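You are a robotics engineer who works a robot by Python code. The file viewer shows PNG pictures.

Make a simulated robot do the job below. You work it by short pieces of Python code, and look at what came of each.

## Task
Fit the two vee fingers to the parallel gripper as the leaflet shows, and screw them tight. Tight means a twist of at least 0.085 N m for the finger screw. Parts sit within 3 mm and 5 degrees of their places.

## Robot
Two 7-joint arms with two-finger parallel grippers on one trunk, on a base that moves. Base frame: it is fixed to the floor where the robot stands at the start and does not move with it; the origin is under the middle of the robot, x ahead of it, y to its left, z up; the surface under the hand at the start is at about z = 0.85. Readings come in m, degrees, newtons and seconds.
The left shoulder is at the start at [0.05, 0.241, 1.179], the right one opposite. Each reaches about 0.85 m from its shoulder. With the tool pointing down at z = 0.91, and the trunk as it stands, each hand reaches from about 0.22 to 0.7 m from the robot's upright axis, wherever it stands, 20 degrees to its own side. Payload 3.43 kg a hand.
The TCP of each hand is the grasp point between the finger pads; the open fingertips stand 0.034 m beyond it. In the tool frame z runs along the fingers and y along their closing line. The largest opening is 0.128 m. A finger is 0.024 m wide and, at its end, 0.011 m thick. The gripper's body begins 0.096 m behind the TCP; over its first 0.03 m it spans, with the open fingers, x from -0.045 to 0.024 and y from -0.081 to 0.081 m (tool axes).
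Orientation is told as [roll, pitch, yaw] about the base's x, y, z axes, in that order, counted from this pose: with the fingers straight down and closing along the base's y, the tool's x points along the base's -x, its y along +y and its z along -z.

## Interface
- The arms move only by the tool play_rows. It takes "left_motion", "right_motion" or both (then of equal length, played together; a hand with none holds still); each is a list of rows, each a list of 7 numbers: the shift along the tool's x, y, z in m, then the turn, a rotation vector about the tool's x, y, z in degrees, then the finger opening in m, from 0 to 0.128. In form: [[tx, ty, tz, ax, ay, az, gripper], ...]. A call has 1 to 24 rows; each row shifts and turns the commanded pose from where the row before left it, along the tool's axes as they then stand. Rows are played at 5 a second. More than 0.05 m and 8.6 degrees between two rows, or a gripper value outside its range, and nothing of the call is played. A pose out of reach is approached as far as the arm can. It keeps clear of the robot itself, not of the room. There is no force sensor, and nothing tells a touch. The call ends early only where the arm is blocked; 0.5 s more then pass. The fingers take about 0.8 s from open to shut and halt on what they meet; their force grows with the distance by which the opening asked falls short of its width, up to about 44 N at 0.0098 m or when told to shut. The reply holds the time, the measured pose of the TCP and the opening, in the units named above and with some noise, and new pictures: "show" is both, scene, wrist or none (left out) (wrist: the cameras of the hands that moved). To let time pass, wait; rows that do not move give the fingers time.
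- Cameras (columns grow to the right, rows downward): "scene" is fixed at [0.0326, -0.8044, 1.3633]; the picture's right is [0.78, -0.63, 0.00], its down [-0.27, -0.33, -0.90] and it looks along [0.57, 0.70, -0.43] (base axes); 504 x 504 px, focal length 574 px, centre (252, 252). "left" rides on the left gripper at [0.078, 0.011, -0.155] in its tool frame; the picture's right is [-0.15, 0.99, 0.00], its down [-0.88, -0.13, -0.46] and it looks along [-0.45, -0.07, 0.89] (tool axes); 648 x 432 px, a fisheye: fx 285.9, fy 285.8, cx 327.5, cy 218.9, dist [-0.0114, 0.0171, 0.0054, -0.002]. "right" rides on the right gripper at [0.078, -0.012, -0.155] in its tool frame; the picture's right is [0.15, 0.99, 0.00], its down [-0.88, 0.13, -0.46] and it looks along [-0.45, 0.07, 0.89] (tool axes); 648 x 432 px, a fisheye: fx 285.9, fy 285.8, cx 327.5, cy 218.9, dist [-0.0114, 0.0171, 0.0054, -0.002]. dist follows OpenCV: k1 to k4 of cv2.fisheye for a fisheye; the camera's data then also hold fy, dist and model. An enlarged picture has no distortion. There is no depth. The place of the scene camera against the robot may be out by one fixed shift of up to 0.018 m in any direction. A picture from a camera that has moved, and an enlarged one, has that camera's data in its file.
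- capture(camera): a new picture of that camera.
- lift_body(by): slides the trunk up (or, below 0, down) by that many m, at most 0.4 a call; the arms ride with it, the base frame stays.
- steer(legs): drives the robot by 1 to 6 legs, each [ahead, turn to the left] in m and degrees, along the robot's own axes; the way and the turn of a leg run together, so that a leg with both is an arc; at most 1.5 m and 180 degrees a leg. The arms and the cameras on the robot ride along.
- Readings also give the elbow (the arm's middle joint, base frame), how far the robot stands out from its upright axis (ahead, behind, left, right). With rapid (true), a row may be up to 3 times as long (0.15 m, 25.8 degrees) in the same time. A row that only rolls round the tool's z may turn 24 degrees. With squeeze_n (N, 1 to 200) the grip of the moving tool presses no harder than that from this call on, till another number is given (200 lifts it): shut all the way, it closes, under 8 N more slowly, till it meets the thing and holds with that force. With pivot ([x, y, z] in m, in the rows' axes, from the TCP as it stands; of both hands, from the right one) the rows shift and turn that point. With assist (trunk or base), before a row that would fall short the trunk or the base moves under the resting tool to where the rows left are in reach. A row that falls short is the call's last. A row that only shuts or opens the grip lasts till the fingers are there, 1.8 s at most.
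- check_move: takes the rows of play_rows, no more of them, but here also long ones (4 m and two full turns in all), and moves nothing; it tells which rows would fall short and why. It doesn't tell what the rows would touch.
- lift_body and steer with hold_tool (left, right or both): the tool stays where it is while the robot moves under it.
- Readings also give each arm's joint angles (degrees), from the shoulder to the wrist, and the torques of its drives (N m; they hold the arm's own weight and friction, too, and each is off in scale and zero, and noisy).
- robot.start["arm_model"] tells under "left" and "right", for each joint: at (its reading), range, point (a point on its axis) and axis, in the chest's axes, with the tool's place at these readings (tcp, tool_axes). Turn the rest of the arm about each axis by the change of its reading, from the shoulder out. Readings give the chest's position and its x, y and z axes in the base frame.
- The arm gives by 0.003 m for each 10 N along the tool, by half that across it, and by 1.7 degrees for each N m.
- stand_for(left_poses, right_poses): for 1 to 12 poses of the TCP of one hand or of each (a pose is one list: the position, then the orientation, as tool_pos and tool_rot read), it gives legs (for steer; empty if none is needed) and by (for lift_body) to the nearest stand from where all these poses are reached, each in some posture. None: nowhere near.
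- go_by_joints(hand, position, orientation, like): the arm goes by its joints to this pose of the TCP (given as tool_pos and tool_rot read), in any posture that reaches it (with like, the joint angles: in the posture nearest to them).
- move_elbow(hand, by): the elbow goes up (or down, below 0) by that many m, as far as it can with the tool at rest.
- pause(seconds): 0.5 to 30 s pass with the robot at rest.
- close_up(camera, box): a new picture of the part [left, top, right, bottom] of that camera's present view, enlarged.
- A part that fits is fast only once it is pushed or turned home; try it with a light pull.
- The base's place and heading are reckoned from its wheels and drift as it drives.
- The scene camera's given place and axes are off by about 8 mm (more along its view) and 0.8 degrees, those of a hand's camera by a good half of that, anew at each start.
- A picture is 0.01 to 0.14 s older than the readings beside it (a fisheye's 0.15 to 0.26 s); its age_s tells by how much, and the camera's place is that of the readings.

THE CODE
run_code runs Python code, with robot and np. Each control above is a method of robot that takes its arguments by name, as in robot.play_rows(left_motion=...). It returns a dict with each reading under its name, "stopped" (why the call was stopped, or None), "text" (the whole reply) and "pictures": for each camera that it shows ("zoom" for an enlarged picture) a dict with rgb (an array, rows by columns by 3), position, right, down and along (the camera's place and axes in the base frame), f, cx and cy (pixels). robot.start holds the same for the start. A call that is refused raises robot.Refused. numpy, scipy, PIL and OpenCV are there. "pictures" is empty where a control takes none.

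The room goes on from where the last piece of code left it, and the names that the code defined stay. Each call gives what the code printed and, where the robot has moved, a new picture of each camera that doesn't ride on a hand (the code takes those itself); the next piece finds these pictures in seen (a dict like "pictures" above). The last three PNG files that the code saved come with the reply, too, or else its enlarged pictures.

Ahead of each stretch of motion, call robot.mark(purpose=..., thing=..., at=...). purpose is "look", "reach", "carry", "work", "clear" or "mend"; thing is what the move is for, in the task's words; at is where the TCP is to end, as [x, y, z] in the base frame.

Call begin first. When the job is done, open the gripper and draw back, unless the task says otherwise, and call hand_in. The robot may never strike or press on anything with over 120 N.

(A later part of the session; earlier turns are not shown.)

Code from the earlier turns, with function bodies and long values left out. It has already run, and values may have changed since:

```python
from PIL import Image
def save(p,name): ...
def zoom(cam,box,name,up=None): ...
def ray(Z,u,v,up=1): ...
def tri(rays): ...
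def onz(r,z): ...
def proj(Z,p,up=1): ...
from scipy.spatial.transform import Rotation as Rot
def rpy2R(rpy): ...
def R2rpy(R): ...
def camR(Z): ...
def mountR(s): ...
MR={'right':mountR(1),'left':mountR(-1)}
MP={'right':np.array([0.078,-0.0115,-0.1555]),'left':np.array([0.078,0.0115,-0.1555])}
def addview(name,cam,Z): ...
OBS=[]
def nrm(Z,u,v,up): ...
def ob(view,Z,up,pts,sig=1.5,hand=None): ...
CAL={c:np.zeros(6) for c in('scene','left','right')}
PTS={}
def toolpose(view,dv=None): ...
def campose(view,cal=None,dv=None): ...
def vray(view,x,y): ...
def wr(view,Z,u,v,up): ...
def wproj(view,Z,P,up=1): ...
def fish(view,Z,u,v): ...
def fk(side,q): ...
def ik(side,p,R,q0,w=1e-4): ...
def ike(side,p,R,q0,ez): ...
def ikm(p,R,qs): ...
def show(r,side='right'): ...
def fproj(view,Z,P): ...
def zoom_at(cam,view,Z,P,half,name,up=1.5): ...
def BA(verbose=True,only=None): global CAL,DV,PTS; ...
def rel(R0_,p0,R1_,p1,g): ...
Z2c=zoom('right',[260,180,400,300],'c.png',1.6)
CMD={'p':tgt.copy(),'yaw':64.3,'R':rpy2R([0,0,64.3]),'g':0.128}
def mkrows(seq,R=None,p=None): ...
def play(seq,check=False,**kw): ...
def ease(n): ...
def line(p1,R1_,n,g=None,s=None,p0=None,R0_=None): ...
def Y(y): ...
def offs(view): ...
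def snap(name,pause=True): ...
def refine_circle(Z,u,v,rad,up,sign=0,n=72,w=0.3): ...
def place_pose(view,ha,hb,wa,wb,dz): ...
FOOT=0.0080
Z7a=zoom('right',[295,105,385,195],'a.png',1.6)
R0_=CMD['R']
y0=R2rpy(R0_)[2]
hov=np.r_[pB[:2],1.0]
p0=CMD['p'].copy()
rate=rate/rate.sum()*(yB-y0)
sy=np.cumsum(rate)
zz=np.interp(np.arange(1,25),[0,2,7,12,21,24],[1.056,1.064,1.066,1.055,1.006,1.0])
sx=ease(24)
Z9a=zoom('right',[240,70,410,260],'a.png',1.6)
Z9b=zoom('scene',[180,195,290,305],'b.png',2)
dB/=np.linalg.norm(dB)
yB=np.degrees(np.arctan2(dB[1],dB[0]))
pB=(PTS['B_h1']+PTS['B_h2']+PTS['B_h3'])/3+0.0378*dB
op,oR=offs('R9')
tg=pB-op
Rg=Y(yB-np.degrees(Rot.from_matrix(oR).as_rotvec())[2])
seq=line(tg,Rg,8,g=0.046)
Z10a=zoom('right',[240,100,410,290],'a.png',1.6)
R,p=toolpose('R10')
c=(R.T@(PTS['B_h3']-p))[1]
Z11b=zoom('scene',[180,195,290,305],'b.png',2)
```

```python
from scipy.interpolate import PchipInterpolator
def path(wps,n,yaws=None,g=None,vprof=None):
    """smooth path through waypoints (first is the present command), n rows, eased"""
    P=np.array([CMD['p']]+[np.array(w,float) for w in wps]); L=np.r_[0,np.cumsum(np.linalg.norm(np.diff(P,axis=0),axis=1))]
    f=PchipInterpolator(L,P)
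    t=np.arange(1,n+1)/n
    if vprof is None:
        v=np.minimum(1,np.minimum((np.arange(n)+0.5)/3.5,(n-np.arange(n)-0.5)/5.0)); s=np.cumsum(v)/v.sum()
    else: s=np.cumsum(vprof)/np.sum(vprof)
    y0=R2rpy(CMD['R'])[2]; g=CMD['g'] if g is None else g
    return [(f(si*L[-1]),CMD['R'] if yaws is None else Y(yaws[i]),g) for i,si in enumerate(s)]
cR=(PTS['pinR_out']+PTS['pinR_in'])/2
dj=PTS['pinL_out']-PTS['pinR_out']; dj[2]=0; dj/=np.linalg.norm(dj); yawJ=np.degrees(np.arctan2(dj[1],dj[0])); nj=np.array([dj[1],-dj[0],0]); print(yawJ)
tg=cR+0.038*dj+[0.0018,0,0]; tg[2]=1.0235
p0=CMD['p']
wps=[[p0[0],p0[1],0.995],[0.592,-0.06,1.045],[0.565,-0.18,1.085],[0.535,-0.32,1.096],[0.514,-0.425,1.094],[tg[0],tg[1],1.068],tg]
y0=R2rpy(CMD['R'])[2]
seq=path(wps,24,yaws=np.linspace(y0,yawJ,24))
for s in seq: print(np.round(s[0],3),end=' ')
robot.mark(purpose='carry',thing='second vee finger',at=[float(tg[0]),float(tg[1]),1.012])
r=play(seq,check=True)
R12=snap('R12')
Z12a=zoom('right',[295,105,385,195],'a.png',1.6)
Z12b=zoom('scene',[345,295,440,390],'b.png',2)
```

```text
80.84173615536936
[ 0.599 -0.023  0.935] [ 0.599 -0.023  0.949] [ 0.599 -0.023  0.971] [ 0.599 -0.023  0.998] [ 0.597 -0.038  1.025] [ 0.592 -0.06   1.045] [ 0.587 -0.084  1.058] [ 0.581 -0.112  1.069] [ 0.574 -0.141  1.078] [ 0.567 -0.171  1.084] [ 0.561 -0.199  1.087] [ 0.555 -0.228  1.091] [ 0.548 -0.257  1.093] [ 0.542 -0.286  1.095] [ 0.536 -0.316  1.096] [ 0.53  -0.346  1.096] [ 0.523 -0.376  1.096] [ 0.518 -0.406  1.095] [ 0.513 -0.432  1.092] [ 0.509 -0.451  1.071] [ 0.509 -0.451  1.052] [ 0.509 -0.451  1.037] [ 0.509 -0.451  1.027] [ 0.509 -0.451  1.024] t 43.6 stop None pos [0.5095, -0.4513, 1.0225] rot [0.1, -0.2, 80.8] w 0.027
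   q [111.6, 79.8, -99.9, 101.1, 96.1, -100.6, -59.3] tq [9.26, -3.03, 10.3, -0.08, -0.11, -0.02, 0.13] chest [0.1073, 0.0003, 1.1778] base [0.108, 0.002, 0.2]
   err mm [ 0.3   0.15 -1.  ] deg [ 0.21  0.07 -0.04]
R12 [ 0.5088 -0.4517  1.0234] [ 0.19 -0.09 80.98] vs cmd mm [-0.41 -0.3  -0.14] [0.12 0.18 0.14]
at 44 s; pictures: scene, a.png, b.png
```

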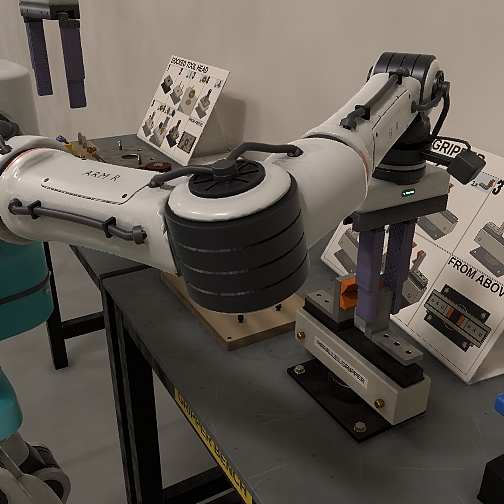

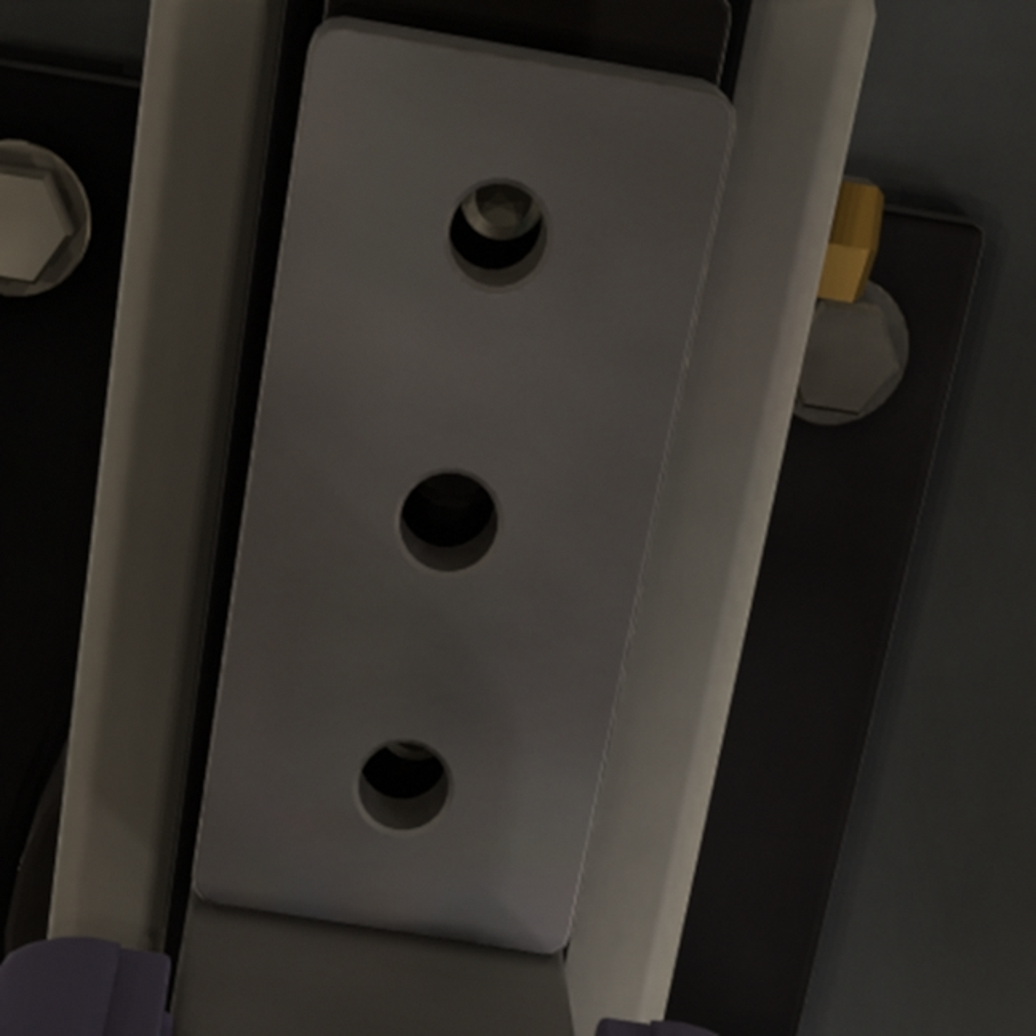

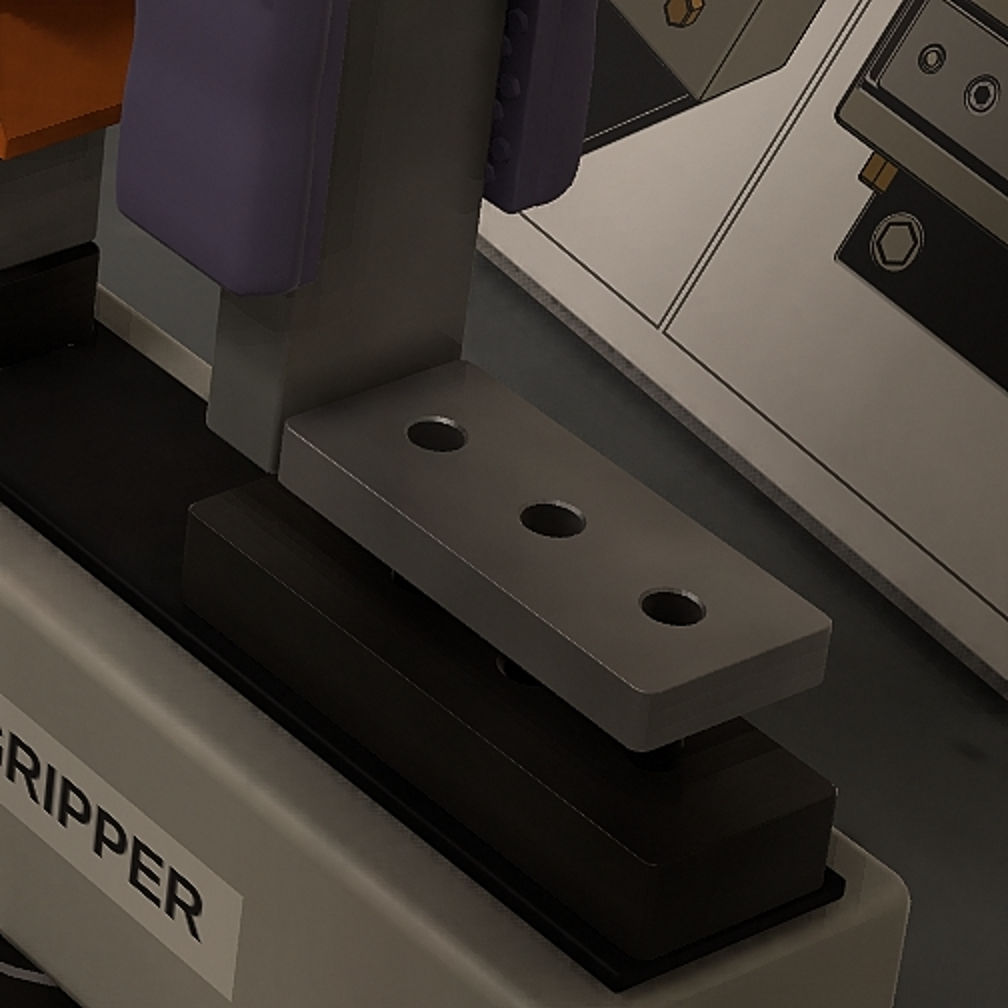

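```python
im=Z12a['rgb'].astype(float); im=np.clip((im/110)**0.6*255,0,255).astype(np.uint8)
Image.fromarray(np.hstack([im[90:200,255:365],im[435:545,195:305]])).resize((1100,550),Image.BICUBIC).save('a.png')
for n,(u,v,rad) in {'h1':(497,236,54),'h2':(449,521,52),'h3':(403,786,47)}.items(): print(n,refine_circle(Z12a,u,v,rad,1.6,w=0.12))
for n,(u,v,rad) in {'h1':(491,233,54),'h2':(443,519,52),'h3':(401,783,47)}.items(): print(n,refine_circle(Z7a,u,v,rad,1.6,w=0.12))
```

```text
h1 (array([498.4196, 235.3321]), np.float64(50.025054850454374), np.float64(0.18821086495336772))
h2 (array([449.0701, 522.6881]), np.float64(49.0550754463197), np.float64(0.10924992333361275))
h3 (array([403.7135, 787.0066]), np.float64(44.19733483303848), np.float64(0.17123621601060393))
h1 (array([491.0225, 232.2776]), np.float64(49.82016125630645), np.float64(0.1864078968788391))
h2 (array([444.132 , 518.9994]), np.float64(48.82505363766056), np.float64(0.12822133296475613))
h3 (array([400.1608, 781.2738]), np.float64(45.00007411761064), np.float64(0.3244617783587643))
at 44 s; pictures: a.png
```

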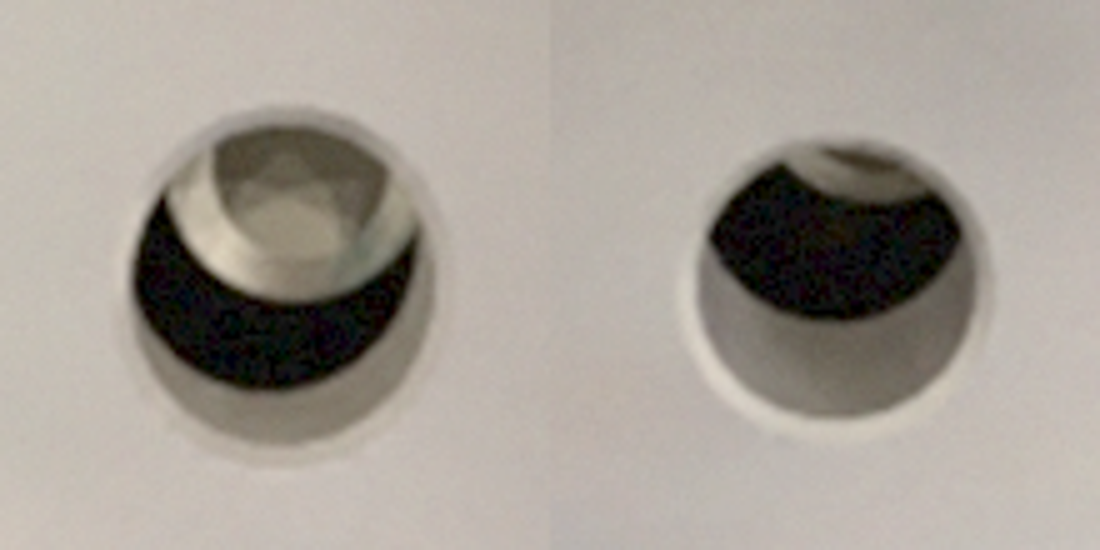

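```python
ob('R12',Z12a,1.6,{'pinR_out':(503.4,196),'pinR_in':(417.6,723)},sig=2)
ob('R12',Z12a,1.6,{'HB_h1':(498,236),'HB_h2':(448.5,522.7),'HB_h3':(403.7,788)},sig=2,hand='R12')
ob('S',Z12b,2,{'HB_h1':(673,607),'HB_h2':(553,519),'HB_h3':(437,433)},sig=2,hand='R12')
ob('S',Z11b,2,{'HB_h1':(566,672),'HB_h2':(520,634),'HB_h3':(477,597)},sig=2,hand='R11')
BA(only=['HB','pin','hole'])
R,p=toolpose('R12')
for h,w in(('HB_h1','pinR_out'),('HB_h3','pinR_in')): print((p+R@PTS[h]-PTS[w])*1000)
Rn,pn,Rz,dp=place_pose('R12',PTS['HB_h1'],PTS['HB_h3'],PTS['pinR_out'],PTS['pinR_in'],PTS['holeR'][2]+FOOT)
print(dp*1000,np.degrees(Rot.from_matrix(Rz).as_rotvec()))
```

```text
cost 49.1 353
scene [-18.58 -13.6   -7.42] [-0.198  0.046 -0.238] sd [1.61 1.23 1.28] [0.07 0.09 0.09]
right [ 5.9  -0.64  2.72] [ 0.075  0.212 -0.201] sd [0.4  0.39 0.57] [0.08 0.08 0.1 ]
R7 [ 0.79 -0.29  0.24] [-0.018 -0.011 -0.018]
R8 [-0.5   0.03  0.14] [-0.005  0.031  0.023]
R9 [-0.21 -0.41 -0.45] [ 0.015  0.006 -0.012]
R10 [0.46 0.02 0.19] [ 0.012  0.049 -0.052]
R11 [ 0.49 -0.54 -0.23] [-0.007 -0.01   0.009]
R12 [ 0.16  0.4  -0.14] [ 0.012 -0.    -0.003]
pinR_out [ 498.37 -508.01  953.42] [0.5 0.5 0.6]
pinR_in [ 504.37 -470.46  953.65] [0.4 0.4 0.6]
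holeR [ 501.38 -489.2   948.57] [0.5 0.5 0.7]
pinL_in [ 519.89 -374.02  953.64] [0.3 0.3 0.7]
pinL_out [ 525.94 -336.42  953.56] [0.3 0.3 0.7]
holeL [ 523.08 -355.12  948.26] [0.4 0.3 0.7]
HB_h1 [56.92  0.53 55.94] [0.3 0.3 0.8]
HB_h2 [37.89  0.33 55.95] [0.3 0.3 0.8]
HB_h3 [18.81  0.18 55.79] [0.3 0.3 0.8]
[ 0.9501  0.6544 13.7612]
[ 1.2772  0.677  13.7461]
[ -1.4259  -0.6129 -10.7217] [0.     0.     0.4804]
at 44 s; pictures: none, as the robot has not moved
```

```python
p0=CMD['p'].copy(); Rn_=Rz@CMD['R']
seq=[(p0+np.r_[dp[:2]*f,z],Rn_,0.0) for f,z in ((0.7,-0.0005),(1,-0.0018),(1,-0.0036),(1,-0.0056),(1,-0.0078),(1,-0.010),(1,-0.0114))]
r=play(seq)
R13=snap('R13')
Z13a=zoom('right',[295,105,385,195],'a.png',1.6)
Z13b=zoom('scene',[345,295,440,390],'b.png',2)
```

```text
t 45.7 stop None pos [0.5091, -0.4539, 1.0127] rot [0.2, -0.1, 81.4] w 0.027
   q [110.4, 80.5, -100.2, 101.8, 95.5, -99.1, -59.9] tq [8.83, -2.78, 9.88, 0.11, -0.05, 0.03, 0.05] chest [0.1072, 0.0003, 1.1778] base [0.108, 0.002, 0.2]
   err mm [ 1.33 -1.83  0.6 ] deg [0.13 0.18 0.08]
R13 [ 0.5086 -0.4508  1.0123] [ 0.05 -0.07 81.52] vs cmd mm [0.86 1.22 0.21] [0.08 0.04 0.2 ]
at 46 s; pictures: scene, a.png, b.png
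```

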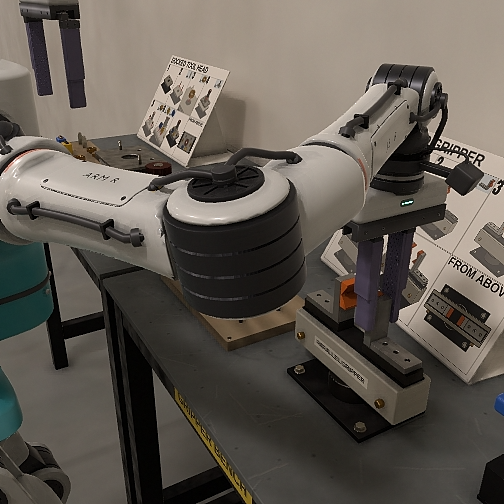

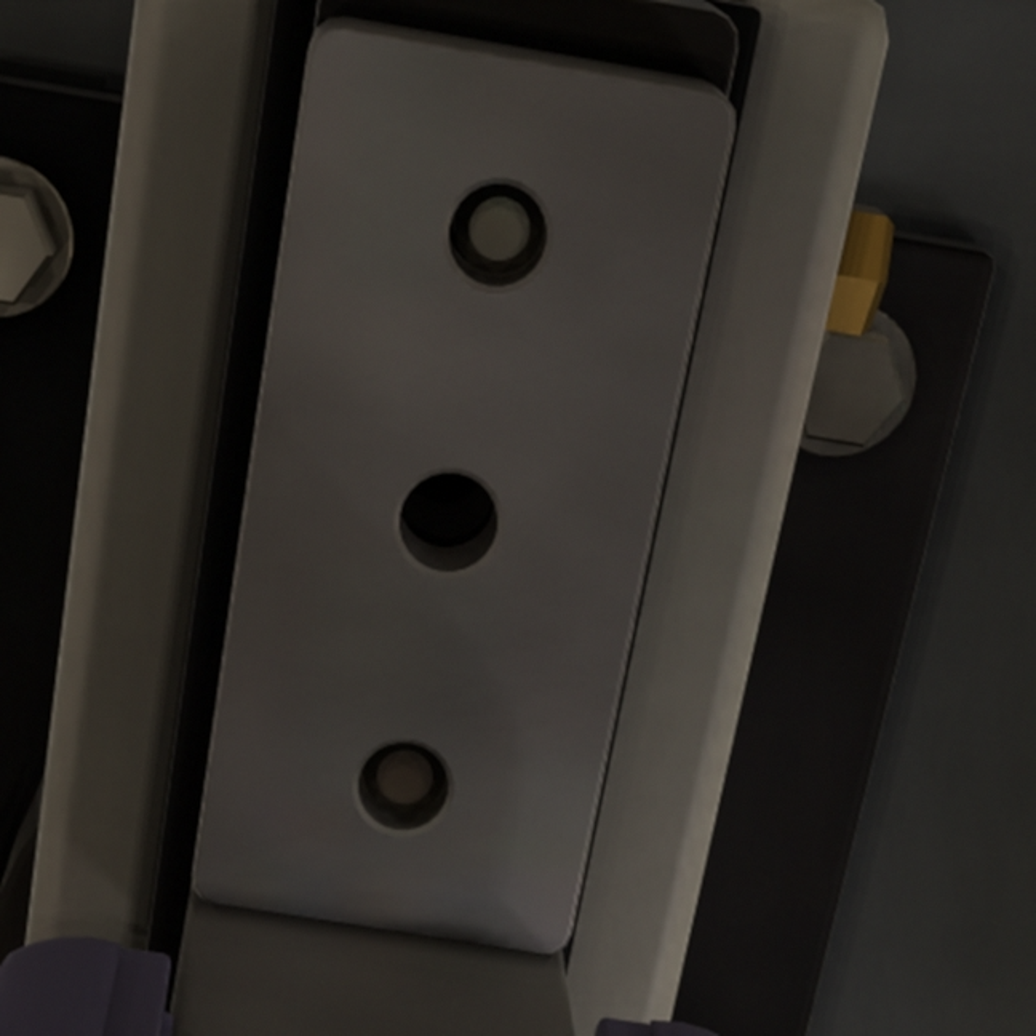

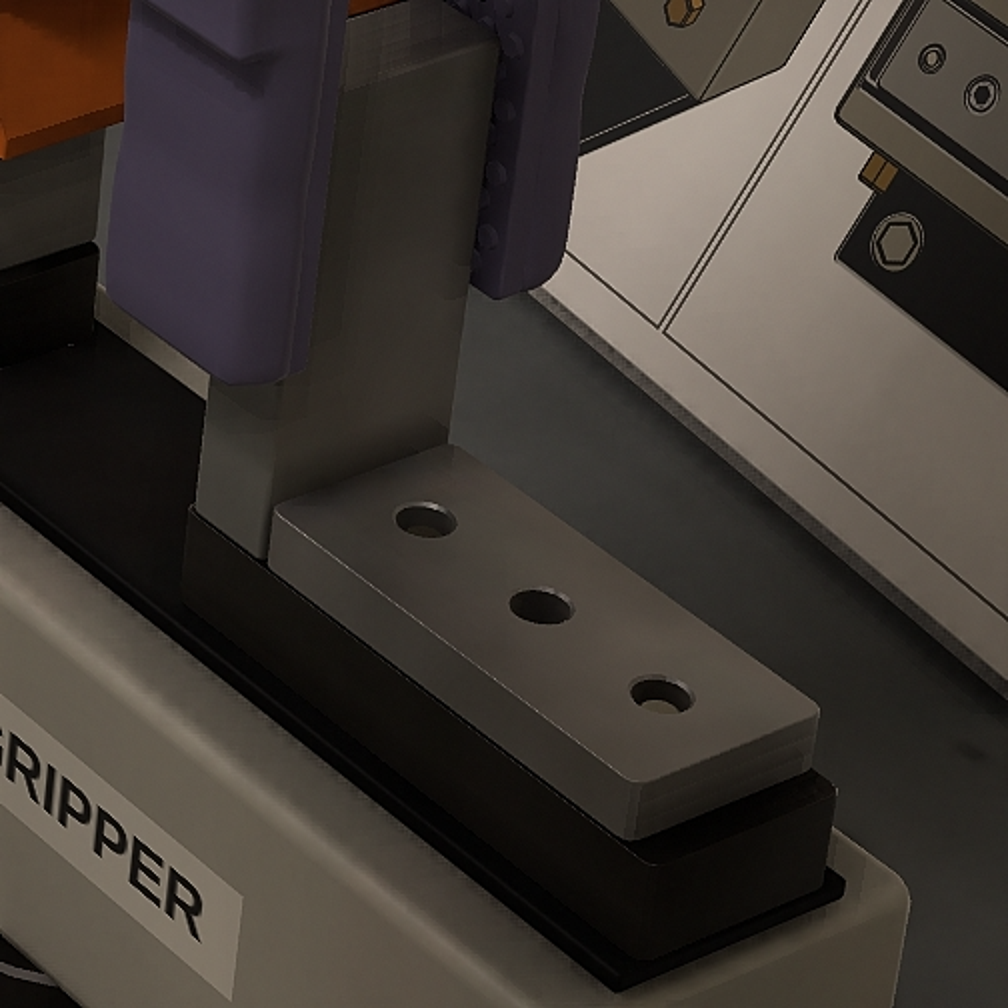

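```python
ob('R13',Z13a,1.6,{'HB_h1':(498,236),'HB_h2':(448.5,522.7),'HB_h3':(403.7,788)},sig=2,hand='R13')
ob('R13',Z13a,1.6,{'pinR_out':(499,228),'pinR_in':(405,776)},sig=3)
ob('S',Z13b,2,{'HB_h1':(663,694),'HB_h2':(542,606),'HB_h3':(426,520)},sig=2,hand='R13')
BA(only=['screw','boardnail'])
R,p=toolpose('R8'); HOLE_L=p+R@PTS['HA_h2']; R,p=toolpose('R13'); HOLE_R=p+R@PTS['HB_h2']; print(HOLE_L,HOLE_R)
p0=CMD['p'].copy()
robot.mark(purpose='clear',thing='second vee finger',at=[float(p0[0]),float(p0[1]),1.06])
r=play([(p0,CMD['R'],0.046)])
r=play(line(np.r_[p0[:2],1.056],CMD['R'],4,g=0.046,s=[0.2,0.55,0.85,1]))
sA=PTS['screwA'].copy(); tg=np.r_[sA[:2]+[0.0005,0],0.9065]
wps=[[0.503,-0.40,1.066],[0.495,-0.32,1.055],[0.489,-0.245,1.01],[tg[0],tg[1],0.955],tg]
y0=R2rpy(CMD['R'])[2]; n=17
seq=path(wps,n,yaws=y0+(135-y0)*np.clip(np.r_[ease(13),1,1,1,1],0,1),g=0.026)
for s in seq: print(np.round(s[0],3),end=' ')
robot.mark(purpose='reach',thing='first finger screw',at=[float(x) for x in tg])
r=play(seq,check=True)
R14=snap('R14')
Z14a=zoom('right',[275,150,375,250],'a.png',1.6)
Z14b=zoom('scene',[200,275,285,360],'b.png',2)
```

```text
cost 51.3 369
scene [-17.74 -13.28  -7.6 ] [-0.204  0.015 -0.258] sd [1.54 1.12 1.26] [0.07 0.08 0.09]
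right [ 5.92 -0.53  2.83] [ 0.076  0.219 -0.237] sd [0.4  0.38 0.57] [0.08 0.08 0.09]
R8 [-0.5   0.13  0.16] [-0.004  0.032  0.024]
R9 [-0.26 -0.38 -0.44] [ 0.015  0.007 -0.012]
R10 [0.42 0.06 0.25] [ 0.011  0.05  -0.051]
R11 [ 0.44 -0.52 -0.26] [-0.004 -0.009  0.008]
R12 [ 0.46  0.72 -0.2 ] [ 0.021 -0.011 -0.   ]
R13 [-0.68 -0.71 -0.1 ] [-0.02   0.015 -0.008]
screwA [ 485.82 -210.18  877.49] [0.4 0.3 0.7]
screwB [ 554.59 -221.24  877.52] [0.4 0.3 0.7]
boardnail [ 444.37 -235.95  866.9 ] [0.4 0.3 0.7]
boardnail2 [484.4   14.56 866.99] [0.5 0.6 0.7]
boardnail3 [ 596.19 -260.28  866.93] [0.4 0.4 0.7]
boardnail4 [636.59  -9.44 866.68] [0.6 0.7 0.9]
[ 0.5232 -0.3549  0.9568] [ 0.5019 -0.489   0.9564]
t 47.0 stop None pos [0.5091, -0.4539, 1.0127] rot [0.2, -0.1, 81.4] w 0.0461
   q [110.4, 80.5, -100.2, 101.8, 95.5, -99.1, -59.9] tq [8.57, -3.28, 9.7, -0.01, -0.03, -0.04, 0.06] chest [0.1072, 0.0003, 1.1778] base [0.108, 0.002, 0.2]
   err mm [ 1.33 -1.83  0.6 ] deg [0.13 0.18 0.08]
t 48.3 stop None pos [0.5078, -0.4509, 1.0565] rot [0.1, -0.1, 81.4] w 0.0461
   q [120.2, 78.1, -103.6, 99.1, 98.8, -104.9, -59.9] tq [8.44, -4.33, 9.71, -0.3, -0.01, -0.02, 0.09] chest [0.1077, 0.0015, 1.1754] base [0.108, 0.002, 0.2]
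   err mm [0.03 1.17 0.5 ] deg [0.11 0.08 0.08]
[ 0.507 -0.448  1.057] [ 0.506 -0.437  1.06 ] [ 0.505 -0.419  1.064] [ 0.502 -0.393  1.066] [ 0.5   -0.367  1.064] [ 0.497 -0.341  1.059] [ 0.495 -0.316  1.054] [ 0.493 -0.292  1.044] [ 0.491 -0.268  1.03 ] [ 0.489 -0.248  1.013] [ 0.488 -0.23   0.994] [ 0.487 -0.214  0.971] [ 0.486 -0.21   0.949] [ 0.486 -0.21   0.931] [ 0.486 -0.21   0.918] [ 0.486 -0.21   0.909] [ 0.486 -0.21   0.906] t 52.2 stop None pos [0.4872, -0.2114, 0.9064] rot [0.0, -0.3, 135.2] w 0.0265
   q [96.3, 53.2, -105.8, 121.6, 87.7, -78.7, -67.0] tq [10.99, -0.56, 8.86, 0.83, -0.1, 0.01, 0.09] chest [0.1083, 0.0, 1.1842] base [0.108, 0.002, 0.2]
   err mm [ 0.88 -1.22 -0.1 ] deg [0.21 0.21 0.2 ]
R14 [ 0.4848 -0.2087  0.9062] [ -0.18  -0.11 135.21] vs cmd mm [-1.55  1.44 -0.28] [ 0.21 -0.05  0.21]
at 53 s; pictures: scene, a.png, b.png
```

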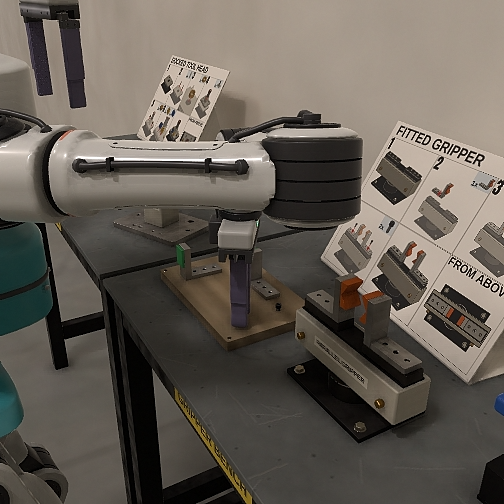

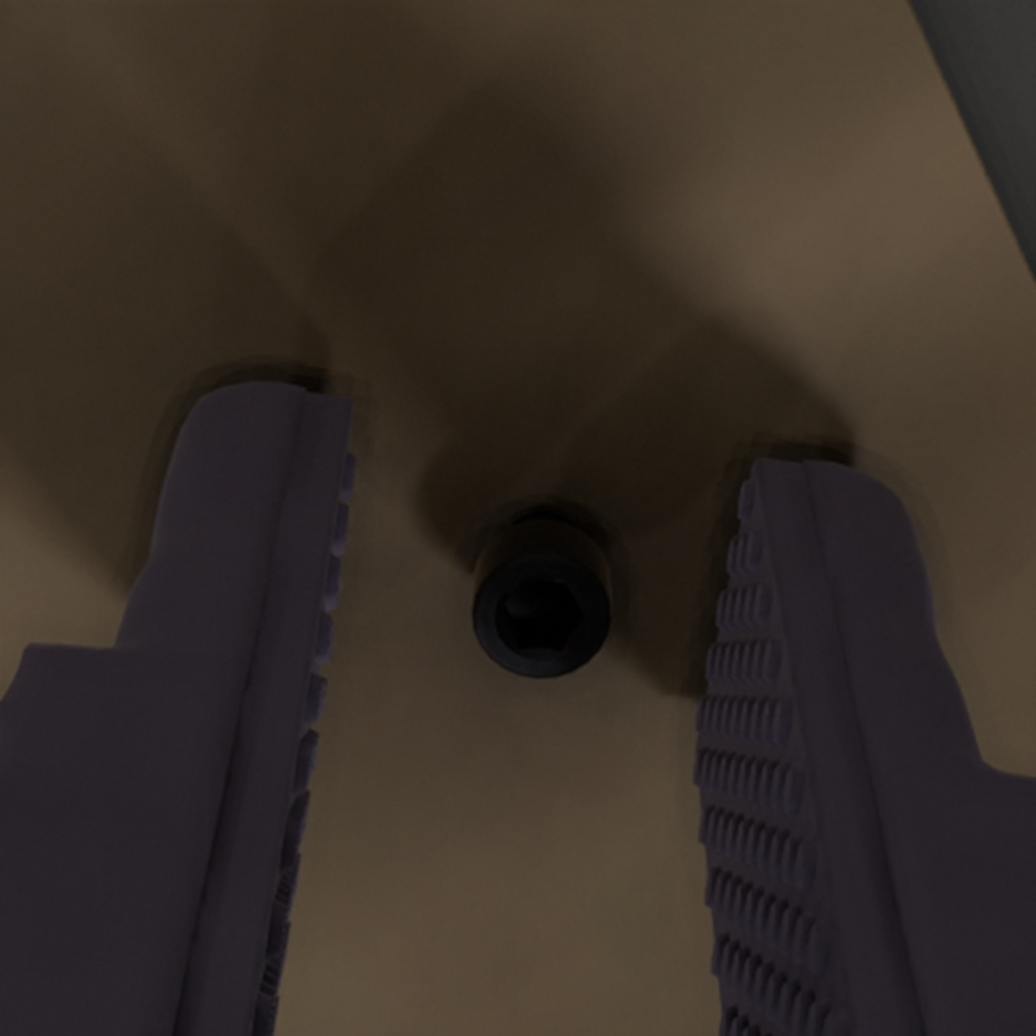

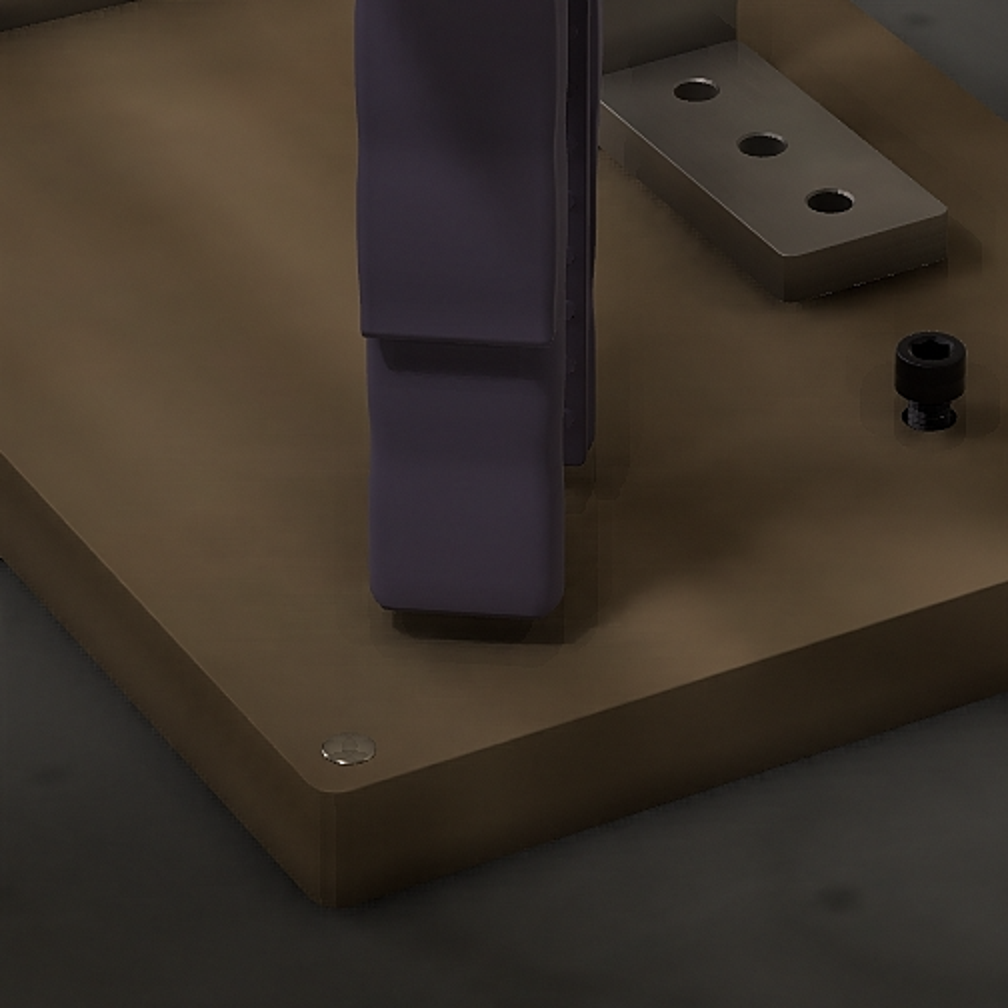

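```python
def hray(Z,u,v,up):
    d=CAL['right']; R=MR['right']@Rot.from_rotvec(d[3:]).as_matrix(); x,y=nrm(Z,u,v,up); r=R@[x,y,1]
    return MP['right']+d[:3],r/np.linalg.norm(r)
def hproj(Z,P,up):
    d=CAL['right']; R=MR['right']@Rot.from_rotvec(d[3:]).as_matrix(); q=R.T@(np.array(P)-MP['right']-d[:3])
    return np.array([Z['cx']+Z['f']*q[0]/q[2],Z['cy']+Z['f']*q[1]/q[2]])*up
def bright(Z,box,name,scale,up=1,mx=70,gam=0.6):
    l,t,rr,b=[int(round(x/up)) for x in box]
    im=Z['rgb'][t:b,l:rr].astype(float); im=np.clip((im/mx)**gam*255,0,255).astype(np.uint8)
    Image.fromarray(im).resize((im.shape[1]*scale,im.shape[0]*scale),Image.BICUBIC).save(name)
print(onz(hray(Z14a,541,617,1.6),0.0286)*1000)
print('tips',onz(hray(Z14a,352,399,1.6),0.034)*1000,onz(hray(Z14a,756,459,1.6),0.034)*1000)
Z14c=zoom('right',[180,20,470,230],'c.png',1.6)
bright(Z14a,[440,480,640,700],'a.png',6,1.6,mx=45)
R,p=toolpose('R14'); print(wproj('S',Z14b,p+R@[0.012,-0.0135,0.034],2))
print(onz(wr('S',Z14b,930,417,2),0.8669),PTS['screwB'])
for n,(u,v) in {'top':(930,349),'headbottom_front':(930,403)}.items():
    o,d=wr('S',Z14b,u,v,2); t=(PTS['screwB']-o)[:2]@d[:2]/(d[:2]@d[:2]); t2=t-0.005/np.linalg.norm(d[:2]); print(n,o+t*d,o+t2*d)
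```

```text
[ 0.0955  0.7796 28.6   ]
tips [ 12.0487 -14.2214  34.    ] [11.8602 14.1546 34.    ]
[570.6492 464.8519]
[ 0.5545 -0.2218  0.8669] [ 0.5546 -0.2212  0.8775]
top [ 0.5547 -0.2213  0.8774] [ 0.5513 -0.225   0.8804]
headbottom_front [ 0.5548 -0.2214  0.8689] [ 0.5515 -0.2252  0.8719]
at 53 s; pictures: c.png, a.png
```

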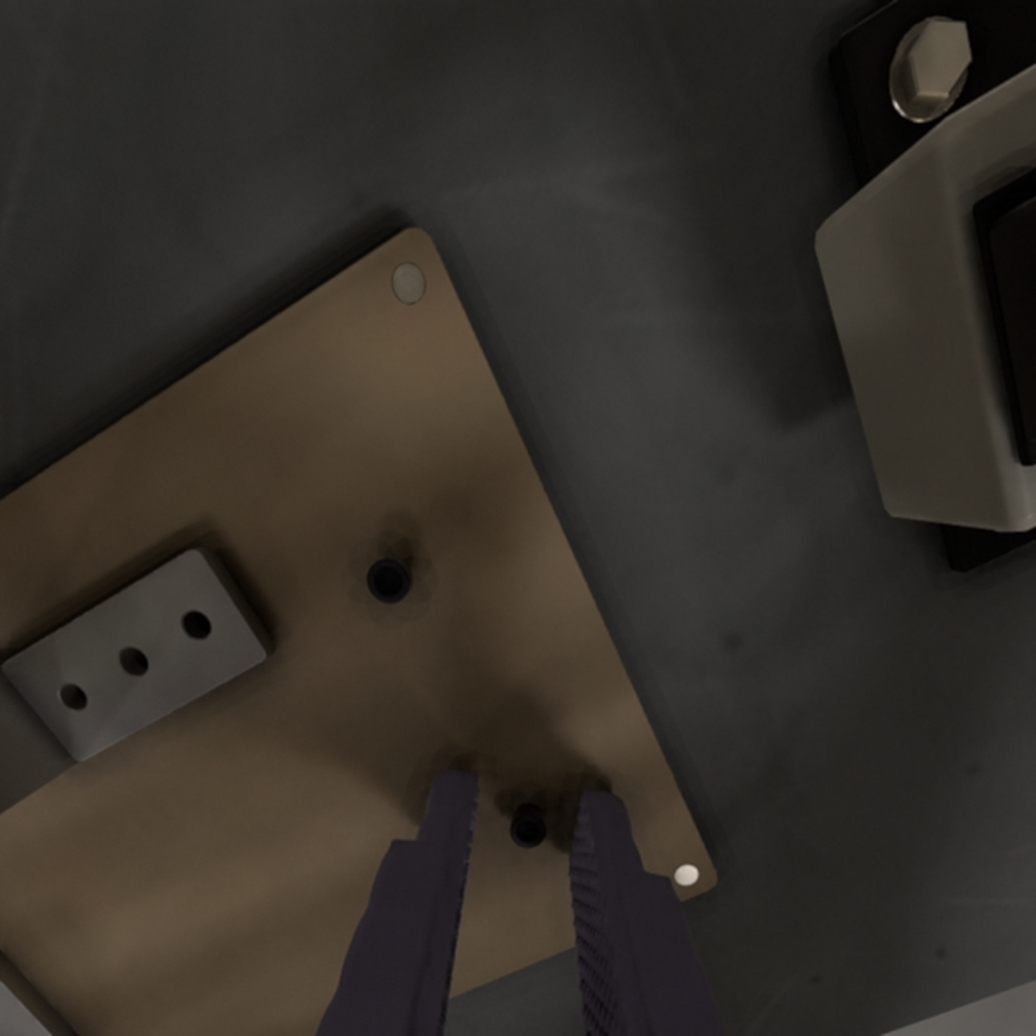

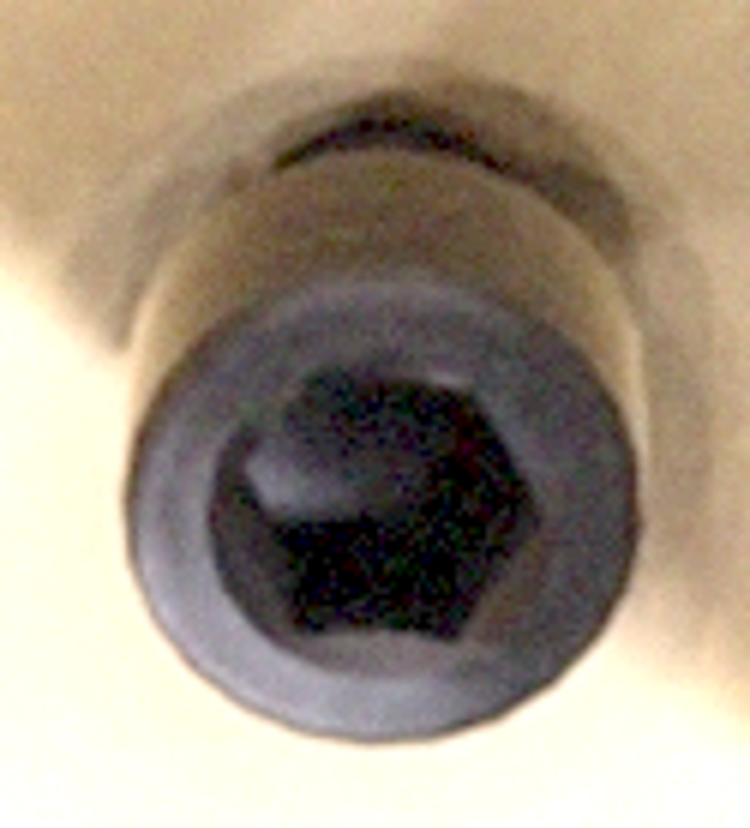

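```python
ob('R14',Z14c,1.6,{'boardnail3':(408,283),'boardnail':(686,875),'screwB':(388,581),'greenhole':(197,625),'greenhole2':(134,661),'D_h3':(73,696)},sig=1.5)
ob('R14',Z14a,1.6,{'screwA':(541,617)},sig=2)
p1=CMD['p']+CMD['R']@[0.0001,0.0008,0.0009]
r=play([(p1,CMD['R'],0.026),(p1,CMD['R'],0.0)],squeeze_n=20)
R15=snap('R15')
Z15a=zoom('right',[275,150,375,250],'a.png',1.6)
bright(Z15a,[400,400,700,750],'b.png',4,1.6,mx=55)
```

```text
t 54.1 stop None pos [0.4873, -0.2118, 0.9068] rot [0.0, -0.3, 135.2] w 0.0087
   q [96.1, 53.5, -105.9, 121.6, 87.5, -78.6, -67.3] tq [11.19, -0.83, 8.81, 0.71, -0.01, 0.0, 0.03] chest [0.1083, 0.0, 1.1842] base [0.108, 0.002, 0.2]
   err mm [ 1.47 -0.98  1.2 ] deg [0.21 0.21 0.2 ]
R15 [ 0.4872 -0.2103  0.9051] [ -0.22  -0.11 135.27] vs cmd mm [ 1.37  0.47 -0.5 ] [ 0.23 -0.08  0.27]
at 55 s; pictures: scene, a.png, b.png
```

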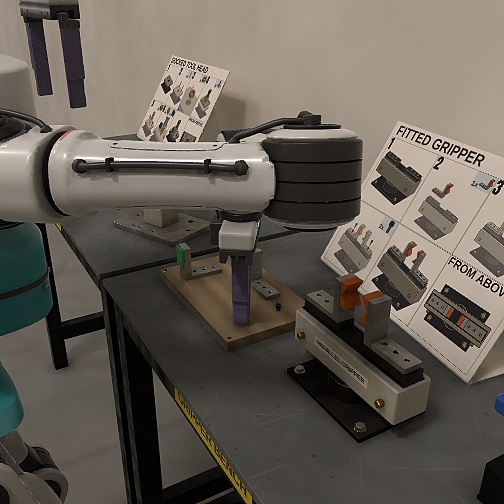

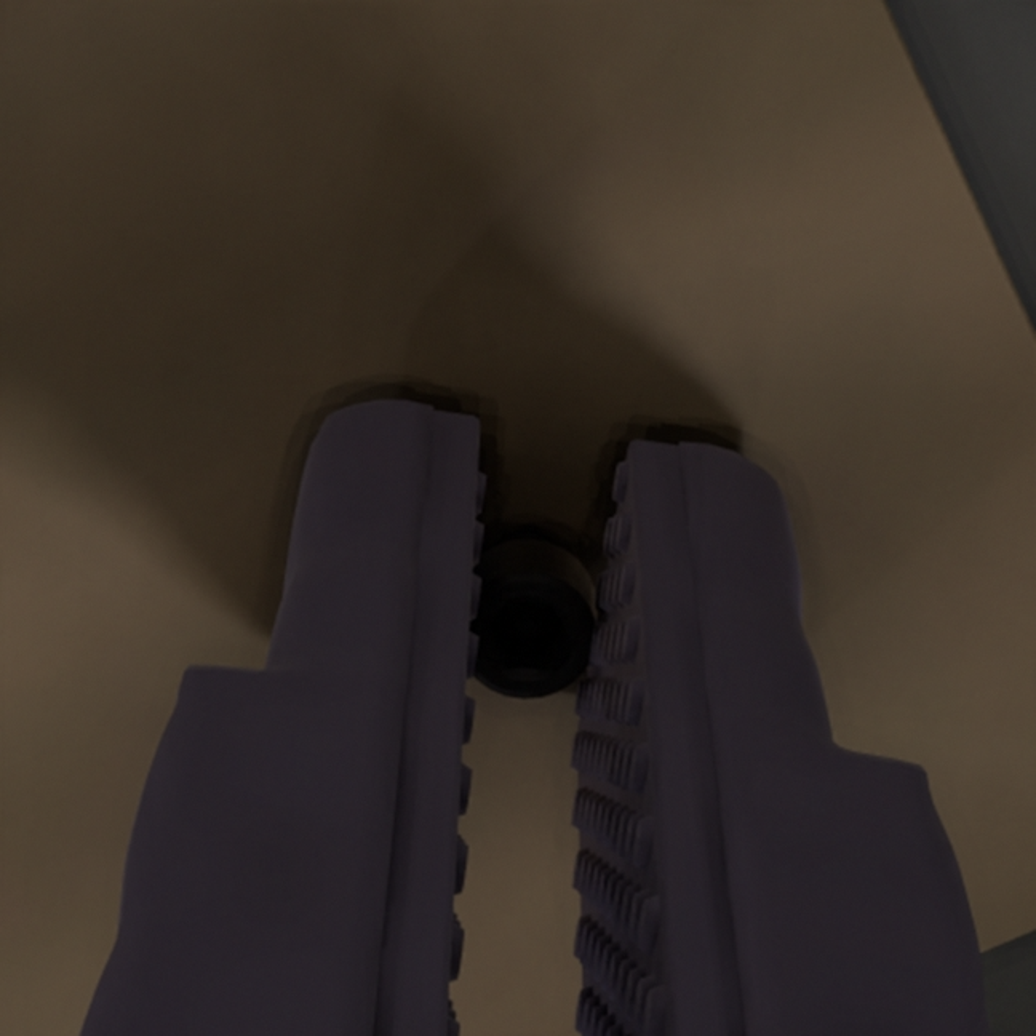

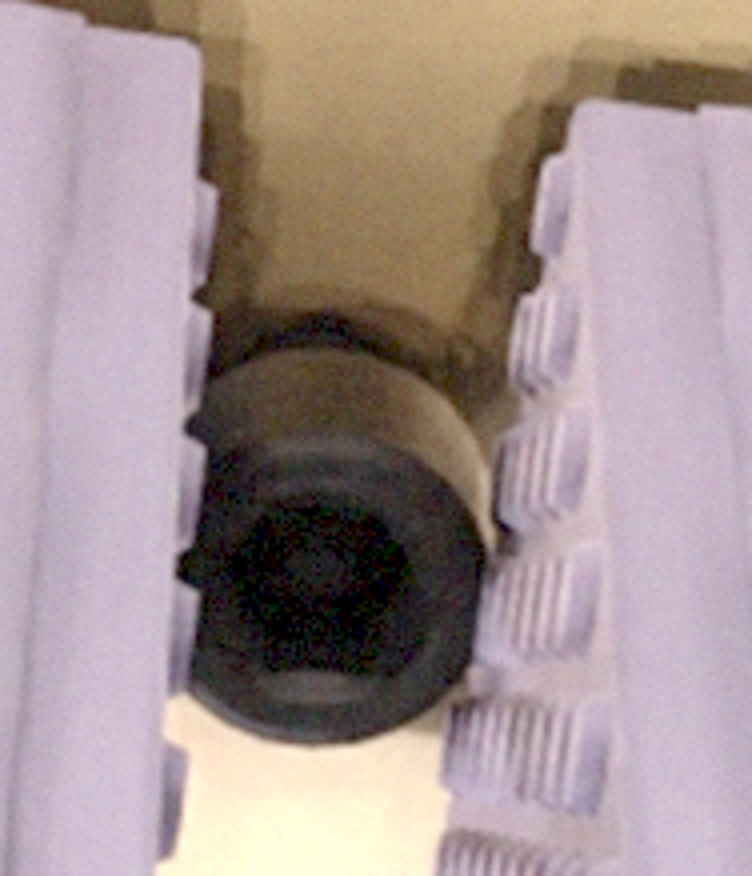

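```python
def onx(r,x):
    o,d=r; return o+d*(x-o[0])/d[0]
for n,a in {'stepL outer':(185,672),'stepL inner':(268,672),'stepR outer':(924,768),'stepR inner':(835,745),'tipL':(480,416),'tipR':(630,441),'R low':(780,490),'R far':(978,960),'L far':(80,1036)}.items(): print(n,onx(hray(Z15a,*a,1.6),0.012)*1000)
print('head',onz(hray(Z15a,526,636,1.6),0.0277)*1000)
p0=CMD['p'].copy(); tg=np.r_[HOLE_L[:2]+[0.0005,0],1.021]
wps=[[p0[0],p0[1],0.94],[0.492,-0.23,0.99],[0.506,-0.285,1.028],[0.519,-0.338,1.031],tg]
n=16; seq=path(wps,n,yaws=135+(188-135)*np.r_[0,0,0,ease(13)])
for s in seq: print(np.round(s[0],3),end=' ')
robot.mark(purpose='carry',thing='first finger screw',at=[float(tg[0]),float(tg[1]),1.0])
r=play(seq,check=True); print([l for l in r['text'].split('\n') if 'allow' in l])
R16=snap('R16')
Z16a=zoom('right',[275,130,375,230],'a.png',1.6)
Z16b=zoom('scene',[285,245,370,330],'b.png',2)
```

```text
stepL outer [ 12.     -20.8556 -10.6308]
stepL inner [ 12.     -16.3831  -9.2661]
stepR outer [ 12.      20.7133 -10.1723]
stepR inner [12.     15.7474 -8.8084]
tipL [12.     -5.3027 34.3542]
tipR [12.      5.2182 33.6557]
R low [12.     15.4139 28.5045]
R far [ 12.      21.0007 -30.4426]
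L far [ 12.     -21.4663 -46.9333]
head [-1.0836 -0.0953 27.7   ]
[ 0.486 -0.211  0.908] [ 0.486 -0.211  0.917] [ 0.486 -0.211  0.931] [ 0.486 -0.212  0.95 ] [ 0.488 -0.218  0.97 ] [ 0.491 -0.228  0.987] [ 0.495 -0.239  1.001] [ 0.499 -0.255  1.015] [ 0.503 -0.273  1.025] [ 0.507 -0.291  1.029] [ 0.512 -0.31   1.03 ] [ 0.516 -0.328  1.031] [ 0.52  -0.34   1.031] [ 0.522 -0.349  1.026] [ 0.523 -0.353  1.022] [ 0.524 -0.355  1.021] t 58.1 stop None pos [0.5246, -0.354, 1.0205] rot [0.0, 0.2, -172.2] w 0.0087
   q [106.6, 70.0, -96.6, 108.3, 98.1, -96.6, -149.3] tq [9.78, -2.57, 9.7, -0.84, 0.07, 0.11, 0.0] chest [0.1083, 0.0, 1.1845] base [0.108, 0.002, 0.2]
   err mm [ 0.92  0.89 -0.5 ] deg [ 0.03 -0.2  -0.2 ]
["right joints allow a turn about the tool's z of: [320.0, -20.0]"]
R16 [ 0.5251 -0.354   1.0204] [   0.03    0.15 -172.07] vs cmd mm [ 1.37  0.9  -0.6 ] [-0.01 -0.16 -0.07]
at 59 s; pictures: scene, a.png, b.png
```

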